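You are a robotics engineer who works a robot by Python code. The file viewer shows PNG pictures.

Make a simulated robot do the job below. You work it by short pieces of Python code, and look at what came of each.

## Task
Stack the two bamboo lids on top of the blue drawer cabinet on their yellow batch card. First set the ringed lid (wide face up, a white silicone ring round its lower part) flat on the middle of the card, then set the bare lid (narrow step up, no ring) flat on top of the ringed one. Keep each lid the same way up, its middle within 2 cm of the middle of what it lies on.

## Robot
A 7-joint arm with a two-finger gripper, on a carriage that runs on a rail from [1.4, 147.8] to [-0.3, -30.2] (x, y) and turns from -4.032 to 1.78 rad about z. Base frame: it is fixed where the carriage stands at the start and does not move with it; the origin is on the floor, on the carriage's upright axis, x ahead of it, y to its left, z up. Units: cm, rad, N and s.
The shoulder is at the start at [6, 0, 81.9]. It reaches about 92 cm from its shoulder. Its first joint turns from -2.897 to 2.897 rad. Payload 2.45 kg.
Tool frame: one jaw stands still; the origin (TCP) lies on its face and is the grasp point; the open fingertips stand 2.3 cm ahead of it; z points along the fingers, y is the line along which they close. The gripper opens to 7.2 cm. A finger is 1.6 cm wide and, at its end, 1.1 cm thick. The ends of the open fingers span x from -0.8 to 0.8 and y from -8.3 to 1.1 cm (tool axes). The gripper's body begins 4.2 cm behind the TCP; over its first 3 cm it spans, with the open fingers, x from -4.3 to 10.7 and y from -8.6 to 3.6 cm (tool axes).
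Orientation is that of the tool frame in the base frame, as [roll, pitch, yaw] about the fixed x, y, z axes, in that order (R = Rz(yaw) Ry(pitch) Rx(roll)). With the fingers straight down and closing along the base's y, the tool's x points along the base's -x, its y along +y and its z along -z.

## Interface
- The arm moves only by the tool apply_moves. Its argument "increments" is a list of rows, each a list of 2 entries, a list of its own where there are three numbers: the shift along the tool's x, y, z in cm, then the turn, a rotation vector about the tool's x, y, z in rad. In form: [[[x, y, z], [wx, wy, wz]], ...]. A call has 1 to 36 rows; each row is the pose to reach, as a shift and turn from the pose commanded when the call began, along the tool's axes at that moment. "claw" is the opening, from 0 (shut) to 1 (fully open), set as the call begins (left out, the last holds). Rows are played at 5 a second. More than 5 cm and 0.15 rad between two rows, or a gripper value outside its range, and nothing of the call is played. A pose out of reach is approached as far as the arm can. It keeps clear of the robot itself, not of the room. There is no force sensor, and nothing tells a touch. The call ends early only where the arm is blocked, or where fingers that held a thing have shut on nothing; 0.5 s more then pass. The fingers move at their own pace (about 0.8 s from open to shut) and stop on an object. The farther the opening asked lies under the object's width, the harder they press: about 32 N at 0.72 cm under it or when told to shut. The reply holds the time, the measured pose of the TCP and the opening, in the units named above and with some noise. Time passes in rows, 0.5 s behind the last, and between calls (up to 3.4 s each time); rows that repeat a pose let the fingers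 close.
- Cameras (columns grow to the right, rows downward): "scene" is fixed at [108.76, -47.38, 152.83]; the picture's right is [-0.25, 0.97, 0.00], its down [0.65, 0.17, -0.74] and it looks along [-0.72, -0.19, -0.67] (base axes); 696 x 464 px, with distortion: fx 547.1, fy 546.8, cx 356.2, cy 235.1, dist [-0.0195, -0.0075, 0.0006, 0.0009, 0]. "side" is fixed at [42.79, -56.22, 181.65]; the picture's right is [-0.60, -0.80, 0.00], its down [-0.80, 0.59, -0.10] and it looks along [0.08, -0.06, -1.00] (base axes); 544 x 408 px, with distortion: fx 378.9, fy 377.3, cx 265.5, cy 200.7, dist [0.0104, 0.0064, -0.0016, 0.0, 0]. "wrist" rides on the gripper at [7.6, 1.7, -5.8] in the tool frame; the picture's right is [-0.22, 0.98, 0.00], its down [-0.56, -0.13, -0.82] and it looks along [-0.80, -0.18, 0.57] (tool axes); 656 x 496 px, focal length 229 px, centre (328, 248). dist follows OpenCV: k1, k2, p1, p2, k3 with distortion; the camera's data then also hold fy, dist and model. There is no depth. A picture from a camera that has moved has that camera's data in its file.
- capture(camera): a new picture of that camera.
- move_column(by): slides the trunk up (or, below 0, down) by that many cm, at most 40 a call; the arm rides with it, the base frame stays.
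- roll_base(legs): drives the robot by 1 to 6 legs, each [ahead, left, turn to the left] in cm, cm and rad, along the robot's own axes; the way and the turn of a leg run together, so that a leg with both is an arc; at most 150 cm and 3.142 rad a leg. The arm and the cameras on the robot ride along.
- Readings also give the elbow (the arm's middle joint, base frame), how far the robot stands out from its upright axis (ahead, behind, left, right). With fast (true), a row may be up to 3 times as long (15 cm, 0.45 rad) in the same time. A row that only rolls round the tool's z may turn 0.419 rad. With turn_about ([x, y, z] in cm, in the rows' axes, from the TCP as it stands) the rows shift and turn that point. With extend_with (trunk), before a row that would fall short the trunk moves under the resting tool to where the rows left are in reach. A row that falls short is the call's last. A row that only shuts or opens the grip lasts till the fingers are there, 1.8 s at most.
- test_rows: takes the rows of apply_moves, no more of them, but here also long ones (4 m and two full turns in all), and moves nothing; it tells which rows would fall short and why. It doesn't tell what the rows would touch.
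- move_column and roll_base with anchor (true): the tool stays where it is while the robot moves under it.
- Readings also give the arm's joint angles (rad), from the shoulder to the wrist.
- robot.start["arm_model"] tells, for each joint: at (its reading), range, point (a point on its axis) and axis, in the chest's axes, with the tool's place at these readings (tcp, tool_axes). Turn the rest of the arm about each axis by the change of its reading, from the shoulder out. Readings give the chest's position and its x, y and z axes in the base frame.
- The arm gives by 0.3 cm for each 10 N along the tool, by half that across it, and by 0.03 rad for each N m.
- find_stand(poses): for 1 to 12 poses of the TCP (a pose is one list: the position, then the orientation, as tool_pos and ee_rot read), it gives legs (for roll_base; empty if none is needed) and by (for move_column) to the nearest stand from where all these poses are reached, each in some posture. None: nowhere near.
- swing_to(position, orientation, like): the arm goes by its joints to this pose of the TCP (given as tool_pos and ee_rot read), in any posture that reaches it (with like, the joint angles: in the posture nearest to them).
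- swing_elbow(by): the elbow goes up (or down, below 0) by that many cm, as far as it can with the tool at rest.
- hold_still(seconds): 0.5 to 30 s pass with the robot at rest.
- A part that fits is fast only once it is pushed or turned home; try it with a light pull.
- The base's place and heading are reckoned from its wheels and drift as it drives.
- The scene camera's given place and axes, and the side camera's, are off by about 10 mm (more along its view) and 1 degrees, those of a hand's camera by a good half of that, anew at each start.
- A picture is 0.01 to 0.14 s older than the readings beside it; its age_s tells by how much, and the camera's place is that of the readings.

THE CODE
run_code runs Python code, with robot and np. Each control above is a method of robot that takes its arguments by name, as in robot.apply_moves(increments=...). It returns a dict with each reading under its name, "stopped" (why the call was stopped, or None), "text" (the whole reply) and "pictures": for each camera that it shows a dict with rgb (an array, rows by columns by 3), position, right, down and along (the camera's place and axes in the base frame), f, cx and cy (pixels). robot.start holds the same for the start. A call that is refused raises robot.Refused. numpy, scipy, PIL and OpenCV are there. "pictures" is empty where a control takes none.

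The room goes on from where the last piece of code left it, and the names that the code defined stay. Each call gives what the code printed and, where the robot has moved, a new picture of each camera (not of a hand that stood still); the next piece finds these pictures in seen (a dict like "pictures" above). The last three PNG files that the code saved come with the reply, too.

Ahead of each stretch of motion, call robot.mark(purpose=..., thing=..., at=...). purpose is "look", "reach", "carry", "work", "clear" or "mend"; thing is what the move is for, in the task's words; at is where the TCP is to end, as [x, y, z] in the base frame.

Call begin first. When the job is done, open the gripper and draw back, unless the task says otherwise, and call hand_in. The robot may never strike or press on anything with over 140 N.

Request:
begin()

```text
The code runs in /workdir/runs/start0.
time: 0.0
tool_pos: [27.8, -46.1, 114.99]
ee_rot: [-3.14, 0.002, 3.142]
width: 7.19
joint angles: [1.051, 0.534, -0.223, 0.569, -1.108, 2.798, -2.423]
elbow: [17.08, -21.02, 114.75]
trunk travel left (down, up): [-30.2, 28.8]
robot x, y, heading: [-0.09, 0.3, 0.002]
stands out: [34.2, 22.8, 168.9, 54.7]
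chest position: [0.03, -0.09, 81.87]
chest axes: [[1.0, 0.0, 0.0], [0.0, 1.0, 0.0], [0.0, 0.0, 1.0]]
at 0 s; pictures: scene, wrist, side
```

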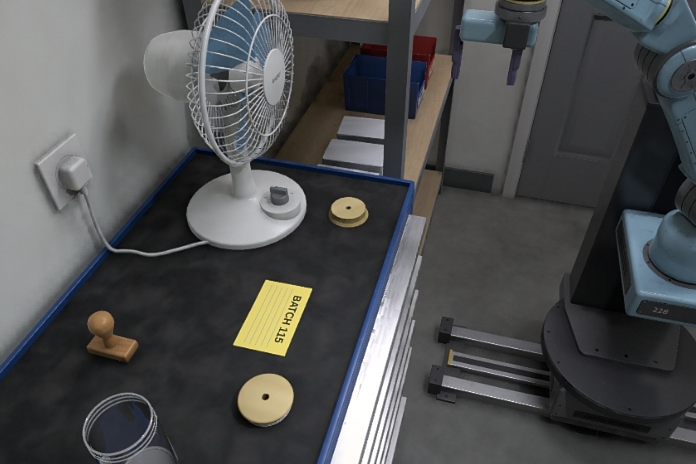

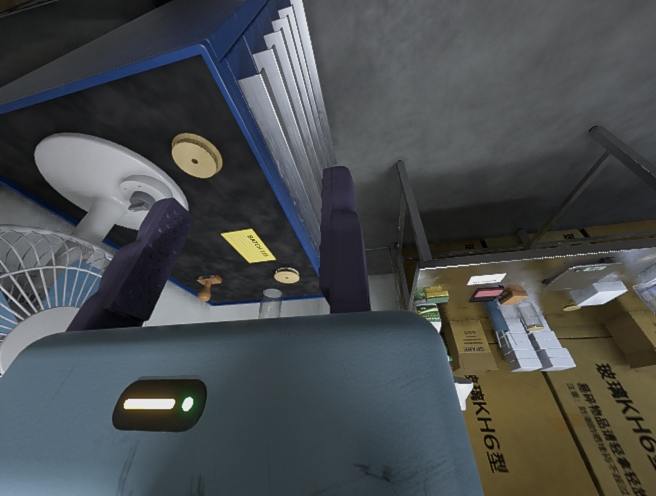

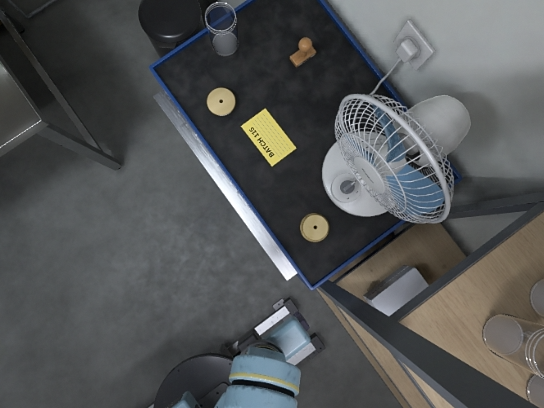

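```python
import numpy as np, cv2
from PIL import Image
print(robot.start.keys())
print(robot.start['text'])
print(robot.start['arm_model'])
P=robot.start['pictures']
for k,v in P.items():
    print(k,{a:(b if a!='rgb' else b.shape) for a,b in v.items()})
def crop(p,x0,y0,x1,y1,s,name):
    im=Image.fromarray(p['rgb'][y0:y1,x0:x1]).resize(((x1-x0)*s,(y1-y0)*s),Image.BICUBIC); im.save(name)
crop(P['scene'],220,350,320,440,9,'a.png')
crop(P['scene'],300,170,400,260,9,'b.png')
crop(P['wrist'],150,110,320,320,5,'c.png')
```

```text
dict_keys(['stopped', 'text', 'time', 'tool_pos', 'ee_rot', 'width', 'joint angles', 'elbow', 'trunk travel left (down, up)', 'robot x, y, heading', 'stands out', 'chest position', 'chest axes', 'pictures', 'arm_model'])
time: 0.0
tool_pos: [27.8, -46.1, 114.99]
ee_rot: [-3.14, 0.002, 3.142]
width: 7.19
joint angles: [1.051, 0.534, -0.223, 0.569, -1.108, 2.798, -2.423]
elbow: [17.08, -21.02, 114.75]
trunk travel left (down, up): [-30.2, 28.8]
robot x, y, heading: [-0.09, 0.3, 0.002]
stands out: [34.2, 22.8, 168.9, 54.7]
chest position: [0.03, -0.09, 81.87]
chest axes: [[1.0, 0.0, 0.0], [0.0, 1.0, 0.0], [0.0, 0.0, 1.0]]
{'at': [1.05104, 0.53459, -0.2234, 0.56898, -1.10881, 2.79829, -2.42182], 'range': [[-2.86234, 2.86234], [-1.46608, 2.05949], [-2.56563, 2.56563], [0.03491, 2.56563], [-2.86234, 2.86234], [-2.86234, 2.86234], [-3.00197, 3.00197]], 'point': [[6.0, 0.0, -16.84], [6.0, 0.0, 0.0], [9.08, -5.38, 10.48], [17.13, -21.15, 33.03], [20.39, -27.91, 41.14], [27.76, -46.07, 51.22], [27.77, -46.08, 44.22]], 'axis': [[0.0, 0.0, -1.0], [0.8679, 0.4967, 0.0], [0.253, -0.4421, 0.8605], [0.9411, 0.3189, -0.1129], [0.3341, -0.8242, 0.4573], [0.5712, -0.652, -0.4986], [0.0014, -0.0011, -1.0]], 'slides': [False, False, False, False, False, False, False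], 'tcp': [27.78, -46.09, 33.06], 'tool_axes': [[-1.0, 0.0005, -0.0014], [0.0005, 1.0, -0.0011], [0.0014, -0.0011, -1.0]]}
scene {'position': array([108.76, -47.38, 152.83]), 'right': array([-0.2503,  0.9682,  0.    ]), 'down': array([ 0.647 ,  0.1672, -0.7439]), 'along': array([-0.7202, -0.1862, -0.6683]), 'f': 547.1, 'cx': 356.2, 'cy': 235.1, 'fy': 546.8, 'dist': array([-0.0195, -0.0075,  0.0006,  0.0009,  0.    ]), 'model': 'radial', 'age_s': 0.112, 'rgb': (464, 696, 3)}
wrist {'position': array([ 20.22, -44.23, 120.63]), 'right': array([ 0.2178,  0.976 , -0.0013]), 'down': array([ 0.5584, -0.1235,  0.8203]), 'along': array([ 0.8005, -0.1795, -0.5719]), 'f': 229.4, 'cx': 328.0, 'cy': 248.0, 'age_s': 0.113, 'rgb': (496, 656, 3)}
side {'position': array([ 42.79, -56.22, 181.65]), 'right': array([-0.5977, -0.8017,  0.    ]), 'down': array([-0.798,  0.595, -0.096]), 'along': array([ 0.077 , -0.0574, -0.9954]), 'f': 378.9, 'cx': 265.5, 'cy': 200.7, 'fy': 377.3, 'dist': array([ 0.0104,  0.0064, -0.0016,  0.    ,  0.    ]), 'model': 'radial', 'age_s': 0.095, 'rgb': (408, 544, 3)}
at 0 s; pictures: a.png, b.png, c.png
```

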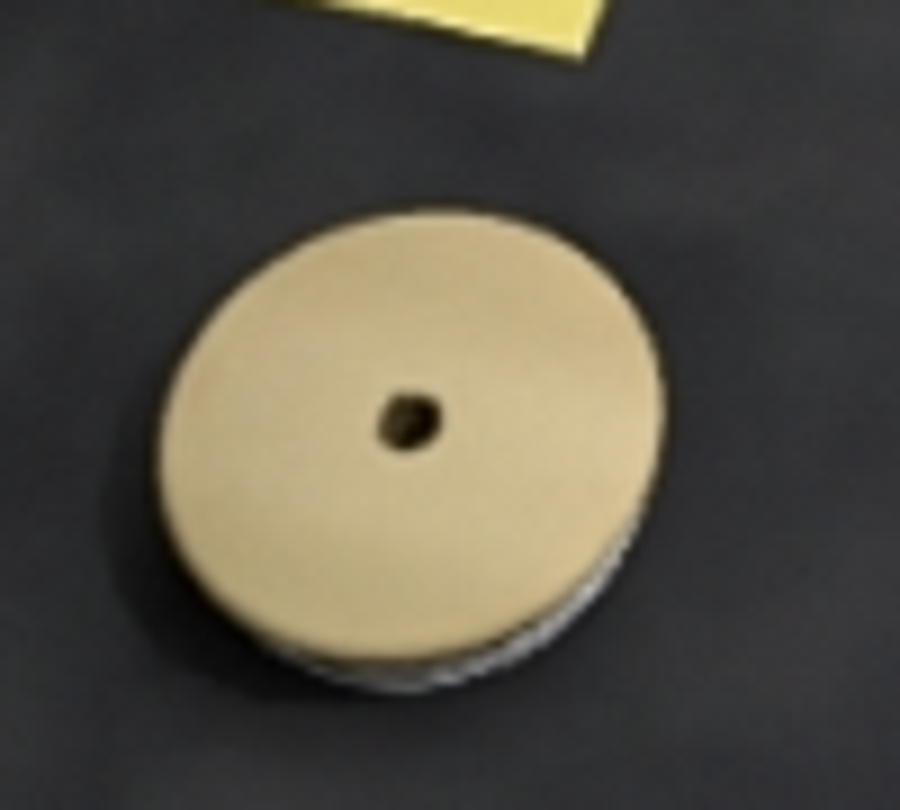

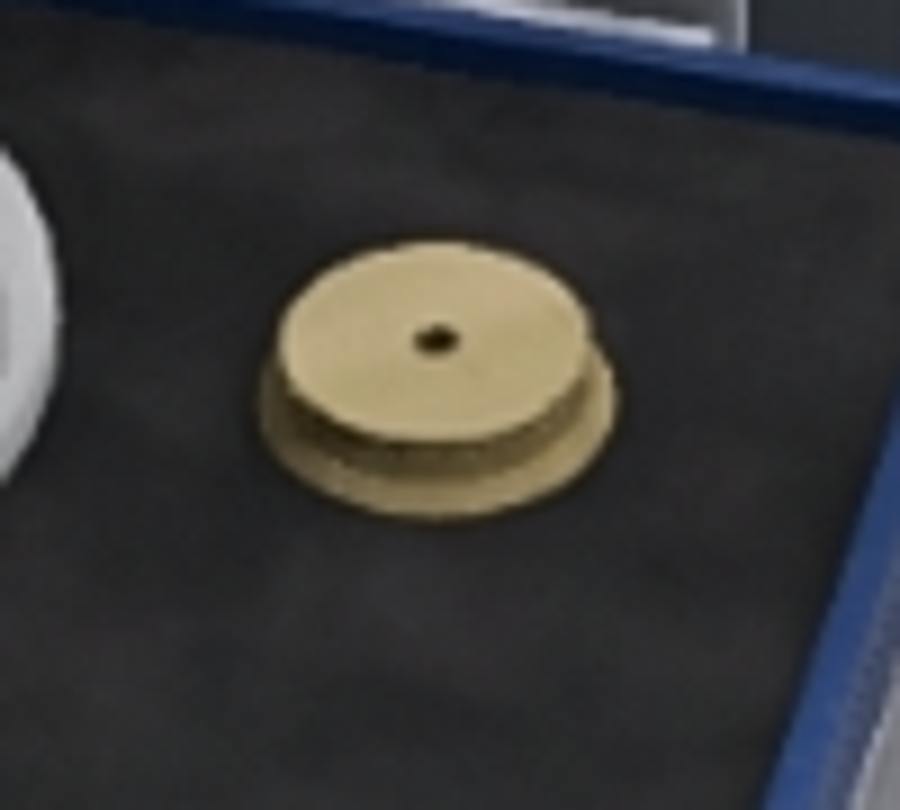

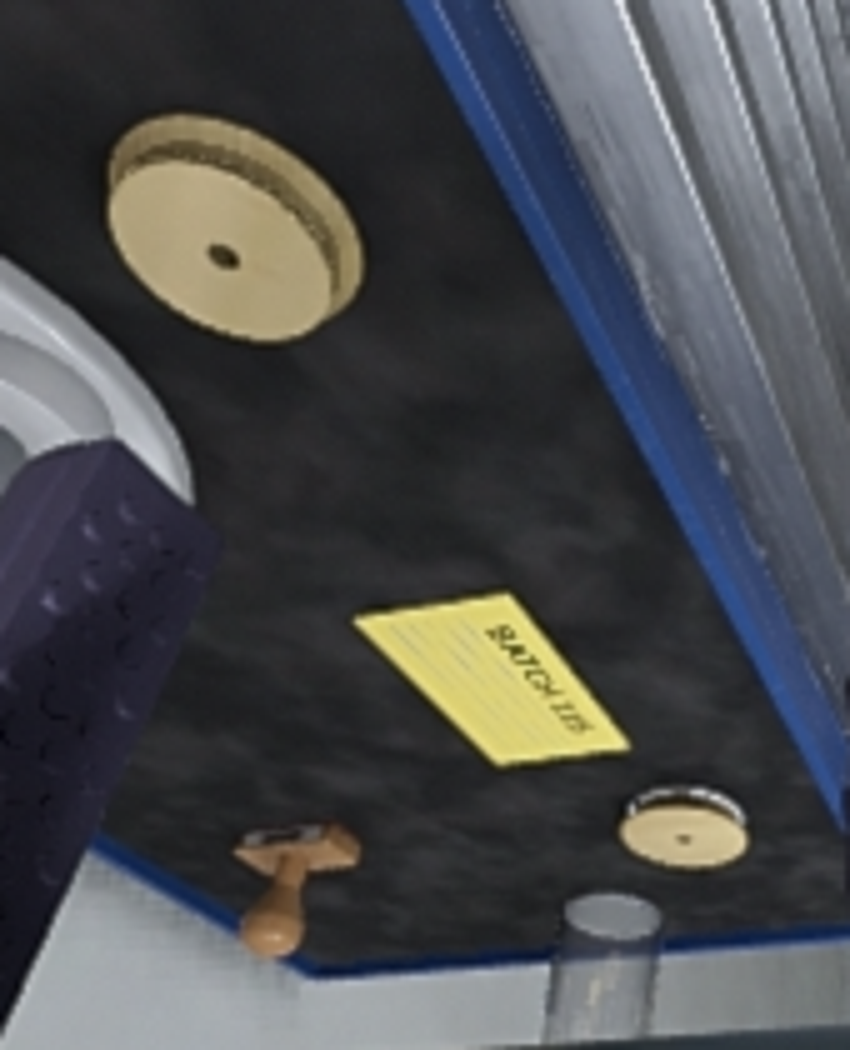

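```python
crop(P['side'],190,70,310,180,8,'a.png')
crop(P['side'],270,190,370,300,8,'b.png')
crop(P['scene'],220,265,330,365,9,'c.png')
```

```text
at 0 s; pictures: a.png, b.png, c.png
```

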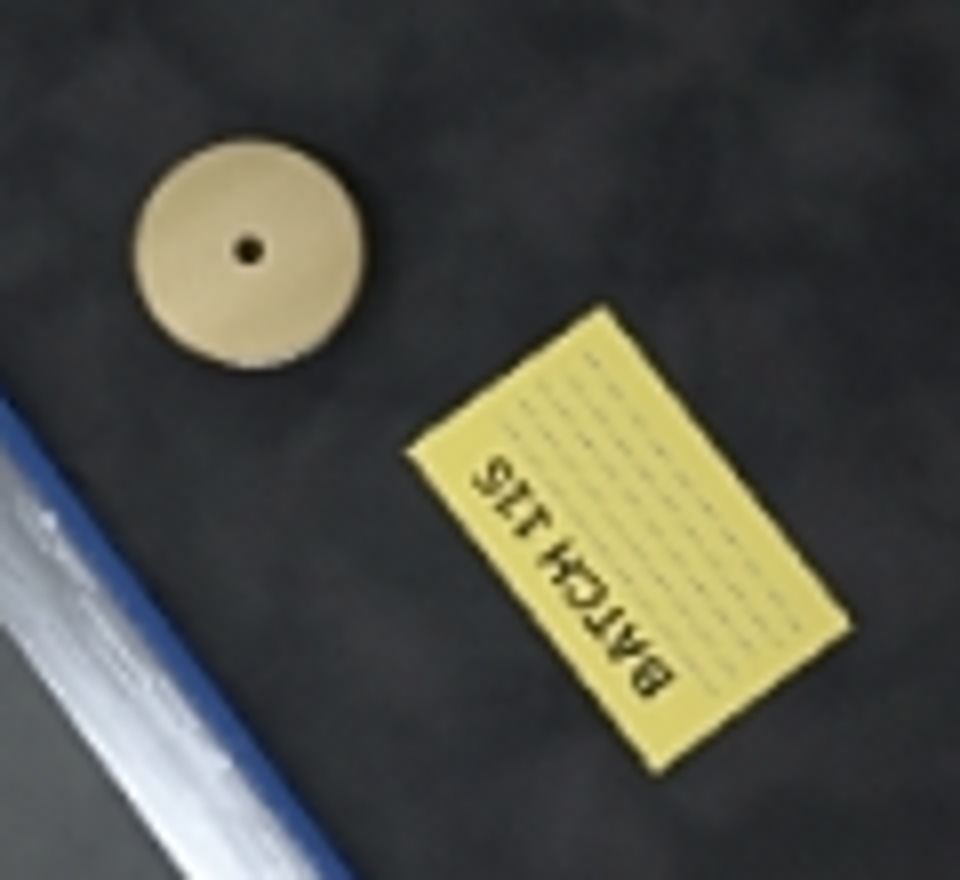

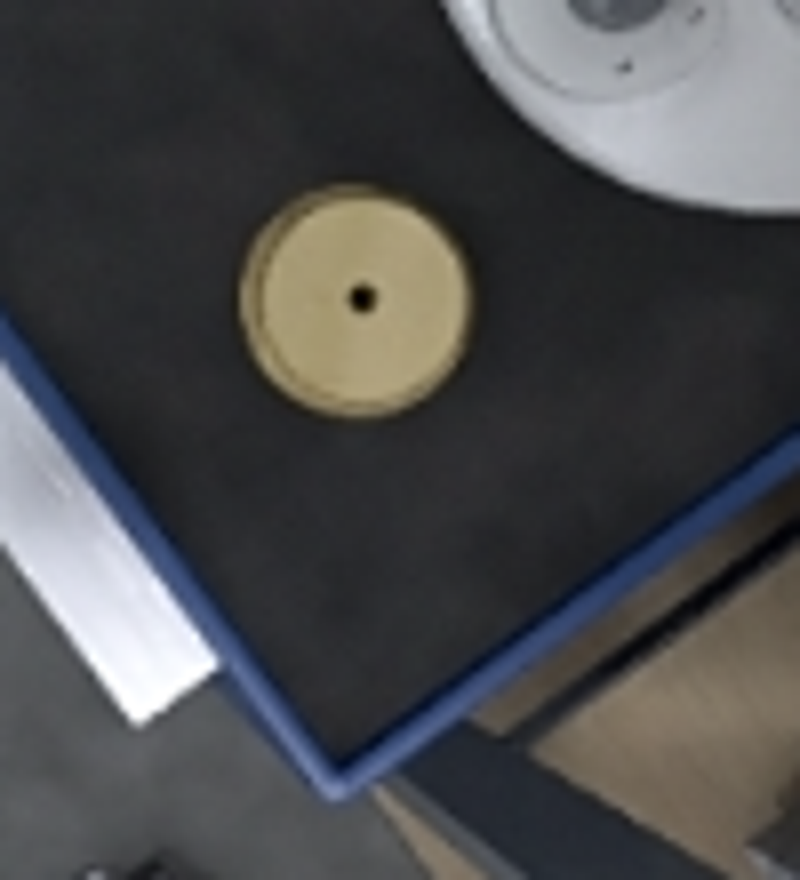

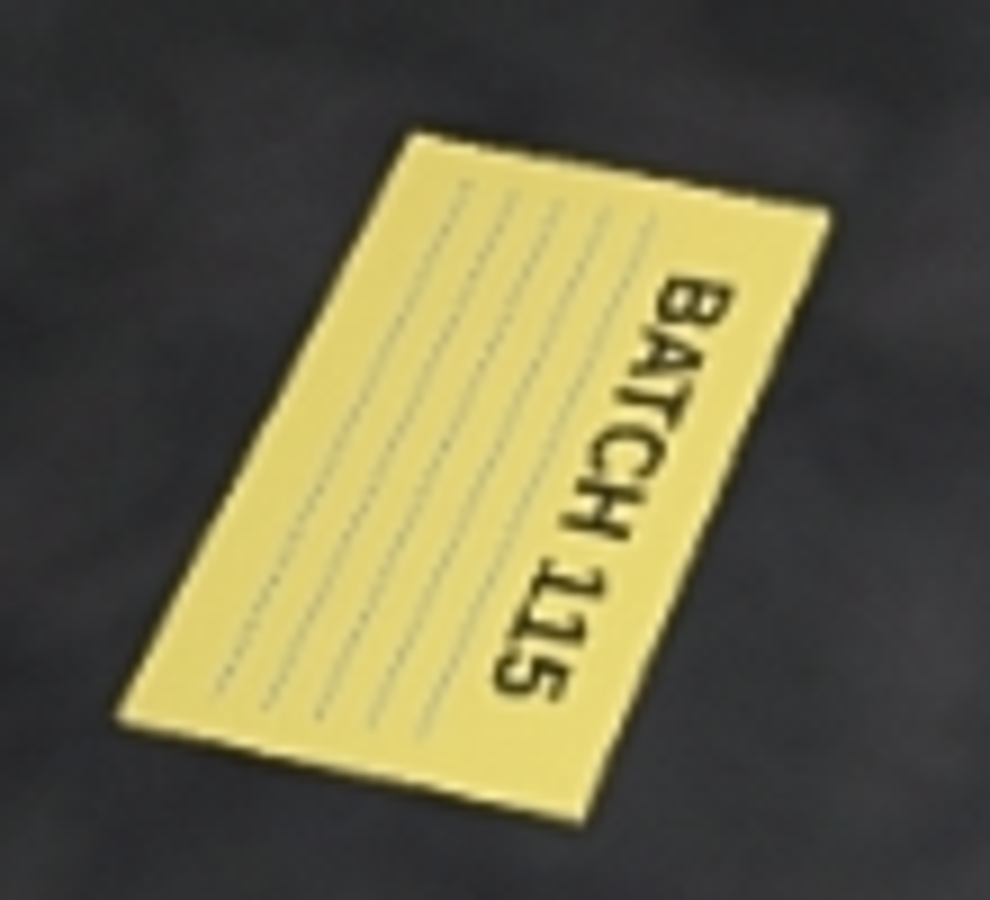

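```python
from scipy.spatial.transform import Rotation as Rot
from scipy.optimize import least_squares
def Kd(p):
    return np.array([[p['f'],0,p['cx']],[0,p.get('fy',p['f']),p['cy']],[0,0,1]]), np.array(p.get('dist',np.zeros(5)),float)
def Rc(p): return np.array([p['right'],p['down'],p['along']]).T
def ray(p,uv):
    K,d=Kd(p); n=cv2.undistortPoints(np.array([[uv]],float),K,d)[0,0]
    v=Rc(p)@np.array([n[0],n[1],1]); return np.array(p['position'],float),v/np.linalg.norm(v)
def proj(p,X):
    X=np.atleast_2d(X).astype(float); K,d=Kd(p); c=(X-p['position'])@Rc(p)
    return cv2.projectPoints(c,np.zeros(3),np.zeros(3),K,d)[0][:,0]
def onz(p,uv,z):
    o,v=ray(p,uv); return o+v*(z-o[2])/v[2]
def tri(obs):
    A=np.zeros((3,3));b=np.zeros(3)
    for p,uv in obs:
        o,v=ray(p,uv);M=np.eye(3)-np.outer(v,v);A+=M;b+=M@o
    X=np.linalg.solve(A,b)
    return X,[np.round(proj(p,X)[0]-uv,1) for p,uv in obs]
def c(x0,y0,s,X,Y): return np.array([x0+X/s,y0+Y/s])
F={
'ring':dict(scene=c(220,350,9,409,422),side=c(190,70,8,248,250),wrist=c(150,110,5,684,839)),
'bare':dict(scene=c(300,170,9,436,339),side=c(270,190,8,362,298),wrist=c(150,110,5,223,256)),
'cB':dict(scene=c(220,265,9,833,209),side=c(190,70,8,656,776),wrist=c(150,110,5,511,592)),
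'c5':dict(scene=c(220,265,9,584,826),side=c(190,70,8,403,452),wrist=c(150,110,5,633,749)),
'cl5':dict(scene=c(220,265,9,113,718),side=c(190,70,8,604,304),wrist=c(150,110,5,499,767)),
'clB':dict(scene=c(220,265,9,411,129),side=c(190,70,8,855,627),wrist=c(150,110,5,351,620)),
}
for k,o in F.items():
    print(k,*[ (np.round(x,2)) for x in tri([(P[n],uv) for n,uv in o.items()])], sep=' ')
    for a,b in [('scene','side'),('scene','wrist'),('side','wrist')]:
        print('   ',a,b,np.round(tri([(P[a],o[a]),(P[b],o[b])])[0],2))
```

```text
ring [ 75.27 -68.01  90.71] [[-0.2  3.9]
 [ 4.1  1.8]
 [ 2.   2.2]]
    scene side [ 75.67 -67.42  92.43]
    scene wrist [ 74.52 -68.35  90.33]
    side wrist [ 76.32 -68.31  89.57]
bare [ 36.51 -67.44  91.39] [[0.2 2.6]
 [3.9 2.8]
 [4.5 5.5]]
    scene side [ 37.71 -67.02  92.99]
    scene wrist [ 35.66 -67.67  91.22]
    side wrist [ 36.85 -67.84  90.08]
cB [ 54.69 -68.33  89.21] [[0.4 3.5]
 [4.  2.1]
 [2.4 3.3]]
    scene side [ 55.51 -67.83  90.97]
    scene wrist [ 53.85 -68.6   88.96]
    side wrist [ 55.46 -68.69  87.83]
c5 [ 67.78 -68.2   89.15] [[0.1 3.3]
 [3.8 1.6]
 [2.  2.2]]
    scene side [ 68.28 -67.69  90.73]
    scene wrist [ 67.07 -68.51  88.85]
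    side wrist [ 68.63 -68.49  88.05]
cl5 [ 67.82 -76.    89.24] [[0.4 3.5]
 [3.6 1.7]
 [1.7 2.3]]
    scene side [ 68.32 -75.38  90.86]
    scene wrist [ 67.14 -76.32  88.94]
    side wrist [ 68.64 -76.37  88.14]
clB [ 54.78 -76.09  89.31] [[0.5 3.2]
 [4.  2. ]
 [2.6 3. ]]
    scene side [ 55.59 -75.44  91.  ]
    scene wrist [ 54.   -76.42  89.06]
    side wrist [ 55.4  -76.48  88.17]
at 0 s; pictures: none, as the robot has not moved
```

```python
crop(P['scene'],0,0,696,464,2,'a.png')
crop(P['side'],130,0,544,408,3,'b.png')
crop(P['wrist'],0,0,450,400,3,'c.png')
```

```text
at 0 s; pictures: a.png, b.png, c.png
```

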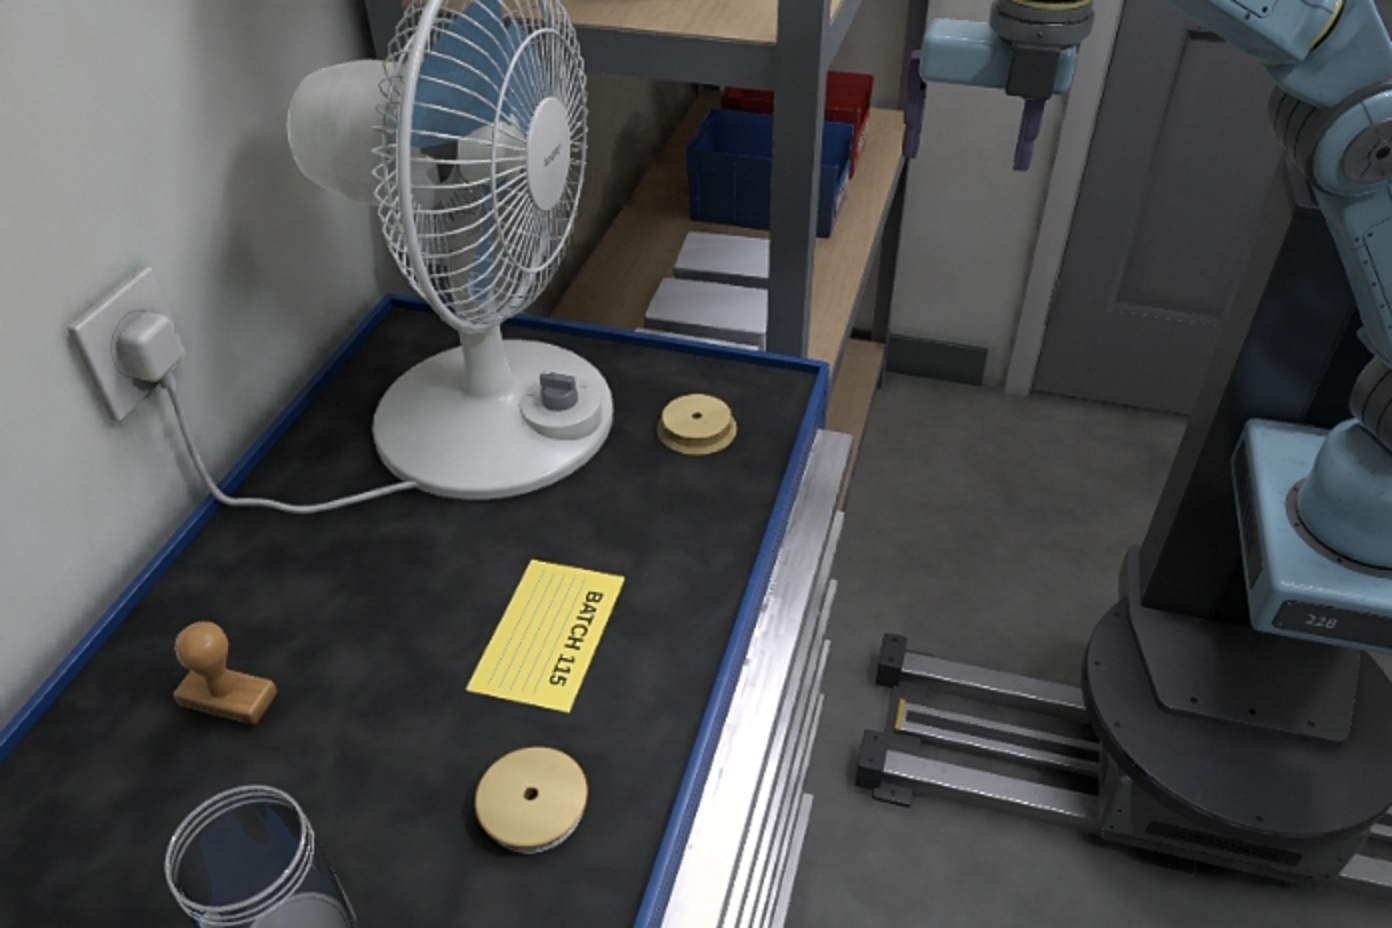

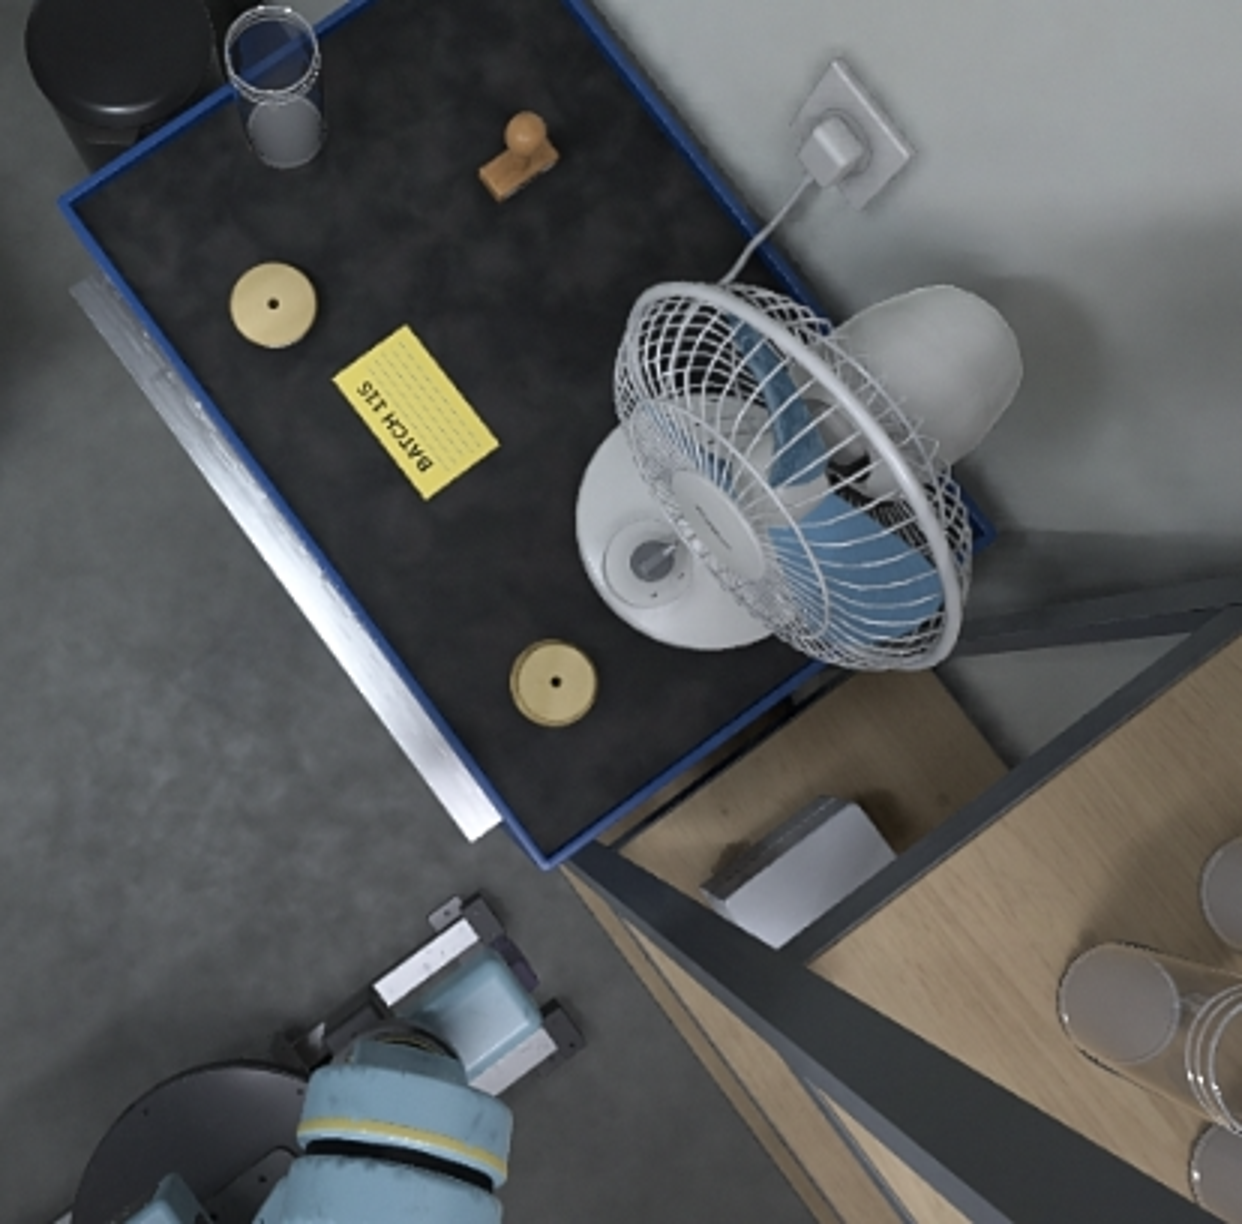

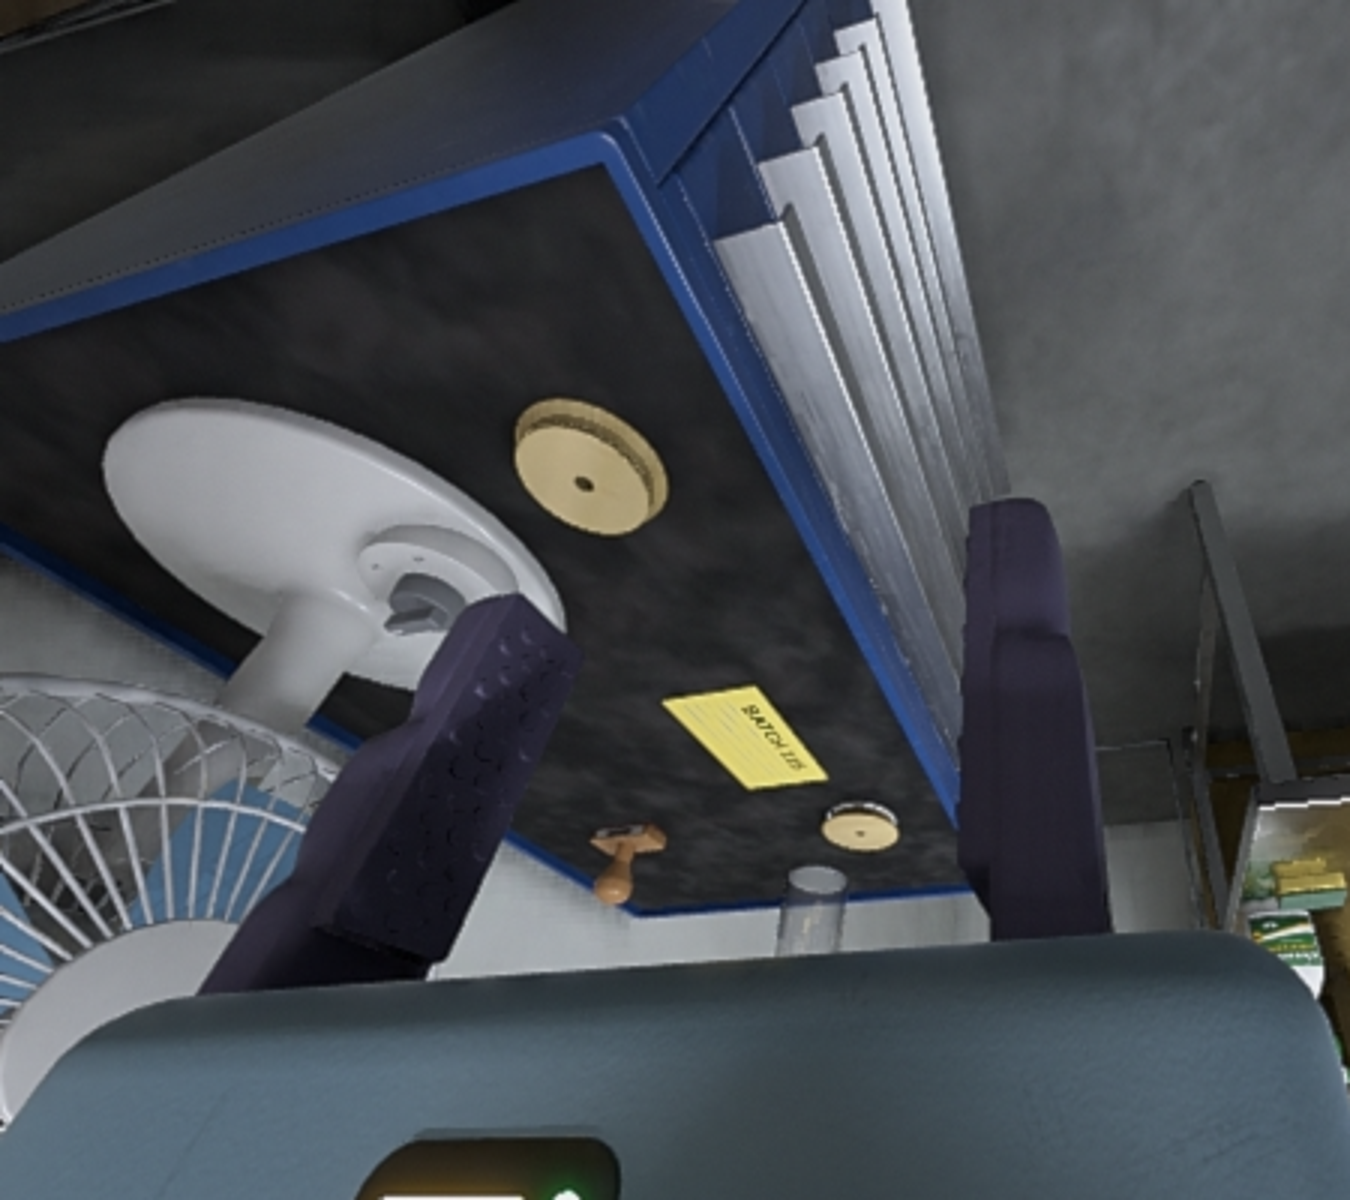

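```python
def Rtool(r): return Rot.from_euler('xyz',r['ee_rot']).as_matrix()
S=robot.start
R0=Rtool(S);t0=np.array(S['tool_pos'])
F['corner']=dict(scene=c(0,0,2,824,366),side=c(270,190,8,337,788),wrist=c(0,0,3,612,148))
F['stamp']=dict(scene=c(0,0,2,201,647),side=c(130,0,3,526,132),wrist=c(150,110,5,272,928))
F['hand']=dict(scene=c(0,0,2,852,435),side=c(270,190,8,139,727),wrist=c(0,0,3,781,222))
F['jar']=dict(scene=c(0,0,2,236,846),side=c(130,0,3,271,50))
F['hub']=dict(scene=c(0,0,2,550,153),side=c(130,0,3,711,527))
F['sock']=dict(scene=c(0,0,2,148,267),side=c(130,0,3,912,153))
F['sock2']=dict(scene=c(0,0,2,73,329),side=c(130,0,3,836,60))
known=[('scene',t0+R0@[0,.55,2.3],c(0,0,2,1022,167)),('scene',t0+R0@[0,-7.75,2.3],c(0,0,2,909,155))]
for n,X,uv in known: print(proj(P[n],X),uv)
for X in [[.8,0,2.3],[-.8,0,2.3],[.8,1.1,2.3],[.8,-7.2,2.3],[-.8,-7.2,2.3],[.8,-8.3,2.3]]:
    print(X,proj(P['wrist'],t0+R0@X)*3)
def adj(p,x):
    q=dict(p);R=Rc(p)@Rot.from_rotvec(x[3:6]).as_matrix()
    q['position']=p['position']+Rc(p)@x[:3];q['right'],q['down'],q['along']=R.T;return q
names=list(F)
X0=np.array([tri([(P[n],uv) for n,uv in F[k].items()])[0] for k in names])
cams=['scene','side','wrist']
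def res(x):
    Q={n:adj(P[n],x[6*i:6*i+6]) for i,n in enumerate(cams)}
    X=x[18:].reshape(-1,3);r=[]
    for k,Xk in zip(names,X):
        s=0.3 if k in('ring','bare','cB','c5','cl5','clB') else 1.0
        for n,uv in F[k].items(): r+=list((proj(Q[n],Xk)[0]-uv)/s)
    for n,Xk,uv in known: r+=list((proj(Q[n],Xk)[0]-uv)/1.0)
    for i,s in enumerate([1,1,.55]):
        r+=list(x[6*i:6*i+3]/(np.array([.6,.6,1])*s))+list(x[6*i+3:6*i+6]/(.011*s))
    z=X[2:6,2];r+=list((z-z.mean())/.03)
    return np.array(r)
sol=least_squares(res,np.r_[np.zeros(18),X0.ravel()])
print(sol.cost,np.round(sol.x[:18].reshape(3,6),3))
for k,Xk in zip(names,sol.x[18:].reshape(-1,3)): print(k,np.round(Xk,2))
Q={n:adj(P[n],sol.x[6*i:6*i+6]) for i,n in enumerate(cams)}
print('post/shelf corner',tri([(Q['scene'],c(0,0,2,777,42)),(Q['side'],c(130,0,3,808,965))]))
```

```text
[[498.0471619   92.28018907]] [511.   83.5]
[[444.75846112  85.90893444]] [454.5  77.5]
[0.8, 0, 2.3] [[961.23629906 577.47633005]]
[-0.8, 0, 2.3] [[984.4816673  649.06476032]]
[0.8, 1.1, 2.3] [[1033.8503122  564.875606 ]]
[0.8, -7.2, 2.3] [[546.80254558 649.39310119]]
[-0.8, -7.2, 2.3] [[608.88327941 706.6770167 ]]
[0.8, -8.3, 2.3] [[491.45822715 658.9970117 ]]
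13.31216894750566 [[-0.439  0.132  0.901 -0.011 -0.01  -0.005]
 [ 0.774 -0.286  0.138 -0.002  0.013 -0.006]
 [-0.303  0.092  0.235  0.003 -0.002 -0.002]]
ring [ 75.32 -69.07  89.76]
bare [ 36.36 -69.    89.9 ]
cB [ 54.73 -69.63  88.11]
c5 [ 67.86 -69.36  88.11]
cl5 [ 67.93 -77.27  88.13]
clB [ 54.86 -77.5   88.12]
corner [ 25.17 -59.5   88.98]
stamp [ 73.22 -93.13  94.12]
hand [ 29.58 -55.82  84.91]
jar [ 87.63 -79.09 100.13]
hub [ 40.01 -78.64 115.5 ]
sock [  51.75 -107.1   108.57]
sock2 [  59.97 -107.16  108.53]
post/shelf corner (array([ 16.9704745 , -67.18944605, 116.12905521]), [array([-0.9, -0.1]), array([-0.6,  0.6])])
at 0 s; pictures: none, as the robot has not moved
```

```python
def cropg(p,x0,y0,x1,y1,s,name,g=0.55):
    a=(255*(p['rgb'][y0:y1,x0:x1]/255.)**g).astype(np.uint8)
    Image.fromarray(a).resize(((x1-x0)*s,(y1-y0)*s),Image.BICUBIC).save(name)
cropg(P['wrist'],60,180,210,340,7,'a.png')
cropg(P['wrist'],290,150,400,320,7,'b.png')
cropg(P['scene'],440,0,560,100,9,'c.png',.8)
```

```text
at 0 s; pictures: a.png, b.png, c.png
```

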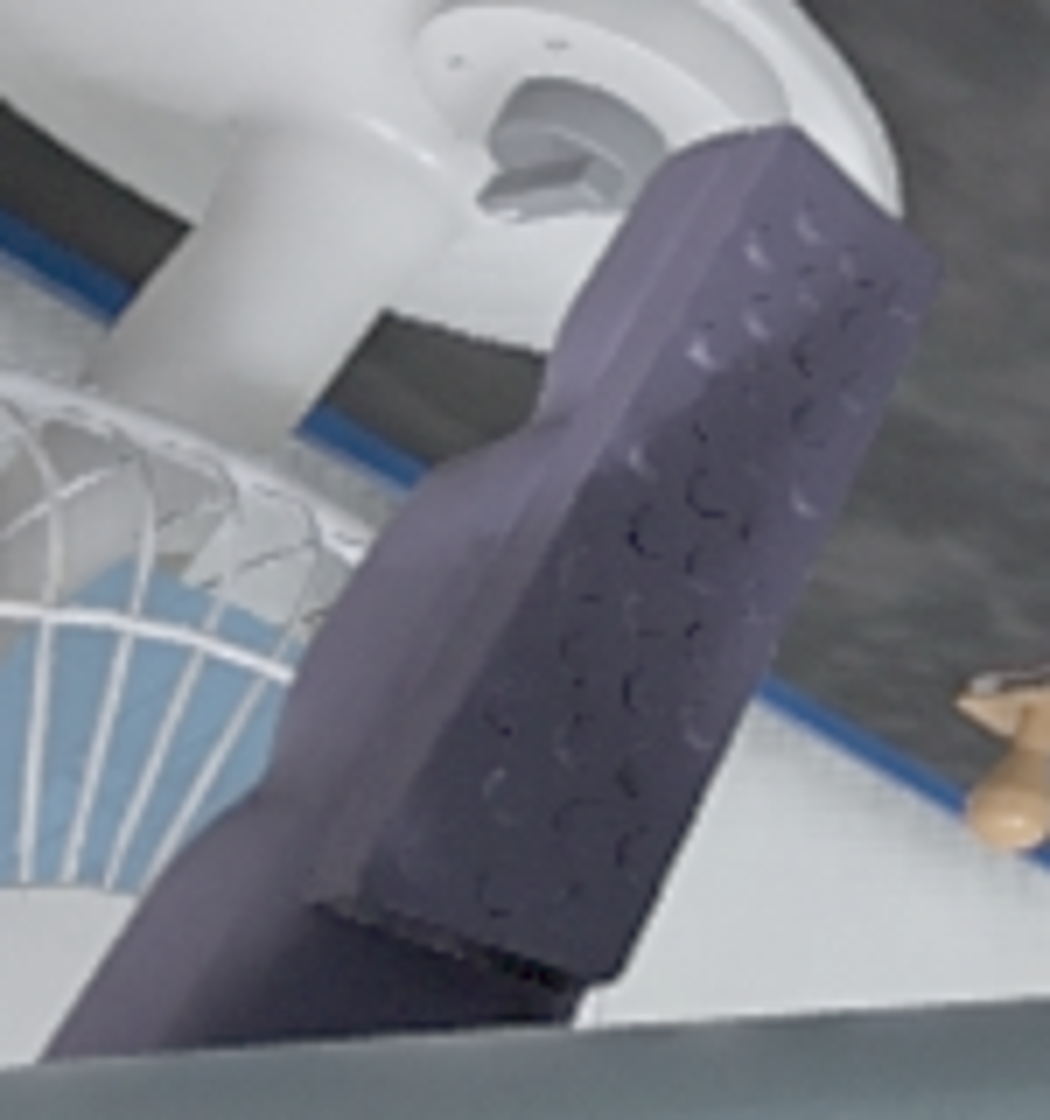

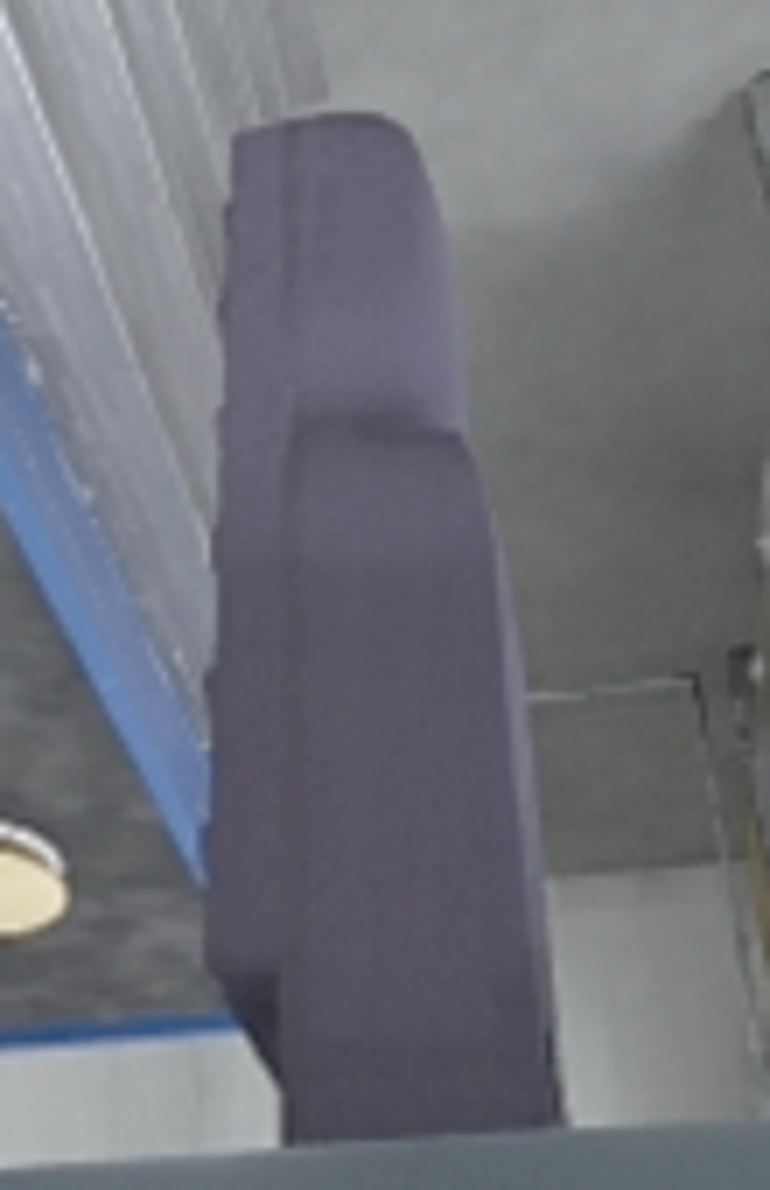

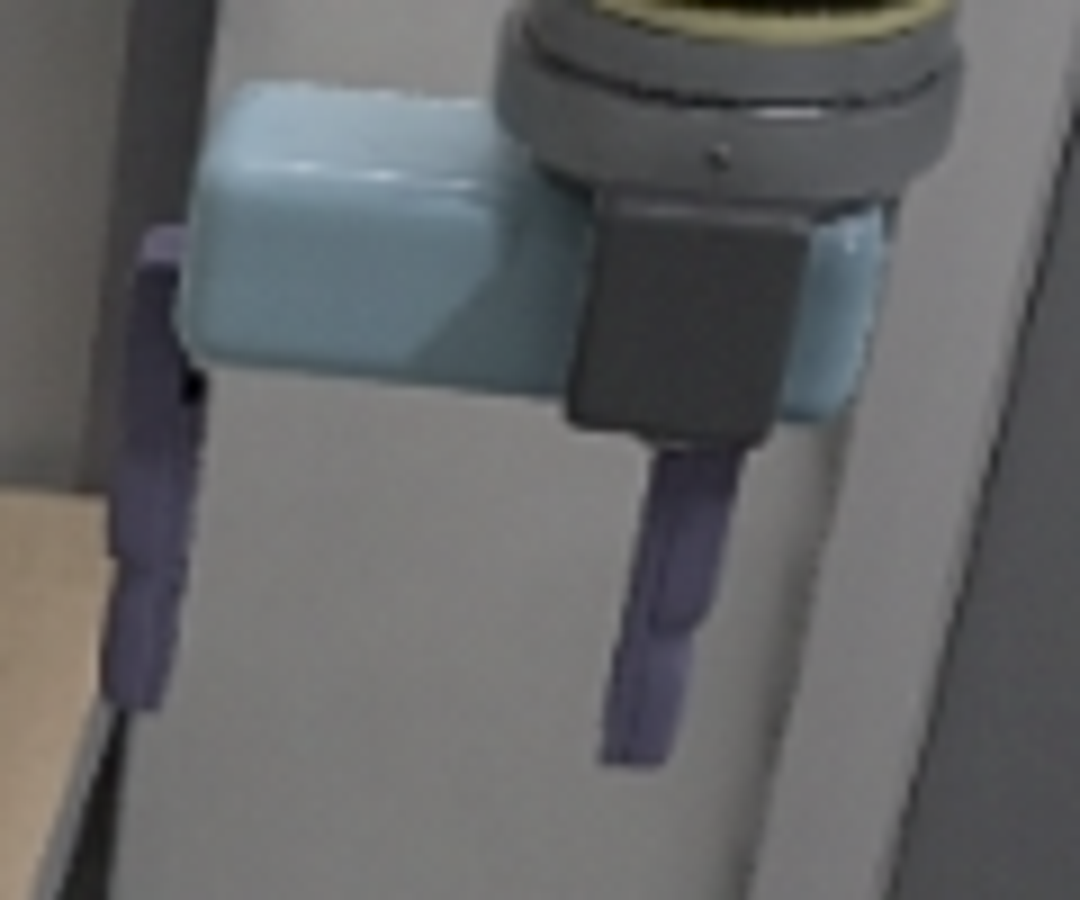

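```python
fing=[([.8,-7.2,2.3],c(60,180,7,788,123)),([-.8,-7.2,2.3],c(60,180,7,945,262)),([.8,0,2.3],c(290,150,7,234,133))]
known=[('scene',t0+R0@[-.8,0,2.3],c(440,0,9,598,765)),('scene',t0+R0@[-.8,-7.2,2.3],c(440,0,9,163,713))]+[('wrist',t0+R0@X,uv) for X,uv in fing]
sol=least_squares(res,np.r_[np.zeros(18),X0.ravel()])
print(sol.cost,np.round(sol.x[:18].reshape(3,6),3))
W={k:Xk for k,Xk in zip(names,sol.x[18:].reshape(-1,3))}
for k in W: print(k,np.round(W[k],2))
Q={n:adj(P[n],sol.x[6*i:6*i+6]) for i,n in enumerate(cams)}
for n,X,uv in known: print(n,proj(Q[n],X)-uv)
print('cam in tool',R0.T@(Q['wrist']['position']-t0))
from scipy.ndimage import map_coordinates
def edge_circle(p,C,r0,r1,angs=None):
    g=p['rgb'][:,:,:2].astype(float).mean(2);pts=[];uvs=[]
    for a in (np.linspace(0,2*np.pi,72,endpoint=False) if angs is None else angs):
        rs=np.linspace(r0,r1,121);X=C+np.outer(rs,[np.cos(a),np.sin(a),0]);uv=proj(p,X)
        v=map_coordinates(g,[uv[:,1]-.5,uv[:,0]-.5],order=1)
        if v[:10].mean()-v[-10:].mean()<40: continue
        h=(v[:10].mean()+v[-10:].mean())/2;i=np.argmax(v<h)
        pts.append(X[i]);uvs.append(uv[i])
    pts=np.array(pts)
    s=least_squares(lambda q:np.hypot(*(pts[:,:2]-q[:2]).T)-q[2],[C[0],C[1],3.4],loss='cauchy',f_scale=.03)
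    return s.x,np.array(uvs),s.fun
for n in cams:
    x,_,f=edge_circle(Q[n],W['ring'],2.6,4.4);print(n,np.round(x,2),'D',round(2*x[2],2),np.std(f).round(2))
# shelf post
for uv in [c(0,0,2,828,0),c(0,0,2,808,355),c(0,0,2,778,50),c(0,0,2,768,345)]:
    o,v=ray(Q['scene'],uv);print([np.round(o+v*(xx-o[0])/v[0],1) for xx in (17,20)])
for uv in [c(130,0,3,560,865),c(130,0,3,1010,1222),c(130,0,3,600,843),c(130,0,3,1200,1200)]:
    print([np.round(onz(Q['side'],uv,z),1) for z in (60,100,140)])
```

```text
18.78975734691308 [[-0.384  0.269  0.584 -0.012 -0.011 -0.007]
 [ 0.574 -0.528  0.389  0.002  0.008 -0.008]
 [-0.119  0.756  0.93   0.    -0.    -0.005]]
ring [ 75.99 -68.76  90.37]
bare [ 37.33 -68.79  90.45]
cB [ 55.55 -69.37  88.7 ]
c5 [ 68.58 -69.07  88.71]
cl5 [ 68.68 -76.91  88.73]
clB [ 55.7  -77.17  88.71]
corner [ 26.21 -59.4   89.54]
stamp [ 73.96 -92.62  94.7 ]
hand [ 30.57 -55.74  85.51]
jar [ 88.21 -78.68 100.66]
hub [ 40.82 -78.4  115.77]
sock [  52.6  -106.6   108.91]
sock2 [  60.76 -106.66  108.87]
scene [[-1.04954737  0.04774926]]
scene [[ 0.07573124 -0.02900174]]
wrist [[-0.10710028 -0.88870473]]
wrist [[0.73042877 1.98574957]]
wrist [[-0.39258636 -0.50396533]]
cam in tool [ 6.42710715  1.48740554 -5.74320005]
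scene [ 76.05 -68.67   3.52] D 7.05 0.06
side [ 75.97 -68.73   3.52] D 7.05 0.05
wrist [ 75.83 -68.74   3.6 ] D 7.2 0.09
[array([ 17. , -63. , 119.9]), array([ 20. , -62.5, 121. ])]
[array([ 17. , -62.5,  83.7]), array([ 20. , -62.1,  85.9])]
[array([ 17. , -67. , 115.3]), array([ 20. , -66.4, 116.6])]
[array([ 17. , -66.9,  84.1]), array([ 20. , -66.2,  86.4])]
[array([ 19.9, -61.5,  60. ]), array([ 27.5, -60. , 100. ]), array([ 35. , -58.5, 140. ])]
[array([-35.7, -76.8,  60. ]), array([ -9.8, -70.3, 100. ]), array([ 16.1, -63.7, 140. ])]
[array([ 19.2, -66.2,  60. ]), array([ 27. , -63.2, 100. ]), array([ 34.8, -60.2, 140. ])]
[array([-45.4, -93.7,  60. ]), array([-16.3, -81.6, 100. ]), array([ 12.8, -69.5, 140. ])]
at 0 s; pictures: none, as the robot has not moved
```

```python
def Rlean(az,lean,cam_out=False):
    # fingers down, leaning outward by lean toward azimuth az; camera (+x) on the robot's side unless cam_out
    d=np.array([np.cos(az),np.sin(az),0]);z=d*np.sin(lean)+np.array([0,0,-np.cos(lean)])
    y=np.array([-np.sin(az),np.cos(az),0])*(-1 if cam_out else 1)
    return np.array([np.cross(y,z),y,z]).T
def pose(t,R): return [float(v) for v in np.r_[t,Rot.from_matrix(R).as_euler('xyz')]]
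ZT=88.7
card=np.mean([W[k] for k in('cB','c5','cl5','clB')],0);print(card)
def tcp_for(C,R,half,zt):
    return np.array([C[0],C[1],zt])-R@np.array([0,-half,2.3])
for lean in (0,5,10,15,20,25,30):
  for az in (-10,-25,-40):
    R=Rlean(np.radians(az),np.radians(lean))
    r=robot.find_stand(poses=[pose(tcp_for(W['ring'],R,3.6,ZT+.5),R)])
    print(lean,az,r['text'][:200].replace('\n',' | '))
for az in (60,-120):
    R=Rlean(np.radians(az),0)
    r=robot.find_stand(poses=[pose(tcp_for(W['ring'],R,3.6,ZT+.5),R)])
    print(az,tcp_for(W['ring'],R,3.6,ZT+.5),r['text'][:200].replace('\n',' | '))
```

```text
[ 62.12786271 -73.13096932  88.71249396]
0 -10 legs: None | by: None
0 -25 legs: None | by: None
0 -40 legs: None | by: None
5 -10 legs: None | by: None
5 -25 legs: None | by: None
5 -40 legs: None | by: None
10 -10 legs: None | by: None
10 -25 legs: None | by: None
10 -40 legs: None | by: None
15 -10 legs: None | by: None
15 -25 legs: None | by: None
15 -40 legs: None | by: None
20 -10 legs: None | by: None
20 -25 legs: None | by: None
20 -40 legs: None | by: None
25 -10 legs: None | by: None
25 -25 legs: None | by: None
25 -40 legs: None | by: None
30 -10 legs: [[-0.28, -29.94, 0.0]] | by: 20.0
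30 -25 legs: [[-0.28, -29.94, 0.0], [0.0, 0.0, -0.262]] | by: 20.0
30 -40 legs: None | by: None
60 [ 72.86906731 -66.96056685  91.5       ] legs: None | by: None
-120 [ 79.10445022 -70.56056685  91.5       ] legs: None | by: None
at 0 s; pictures: scene, wrist, side
```

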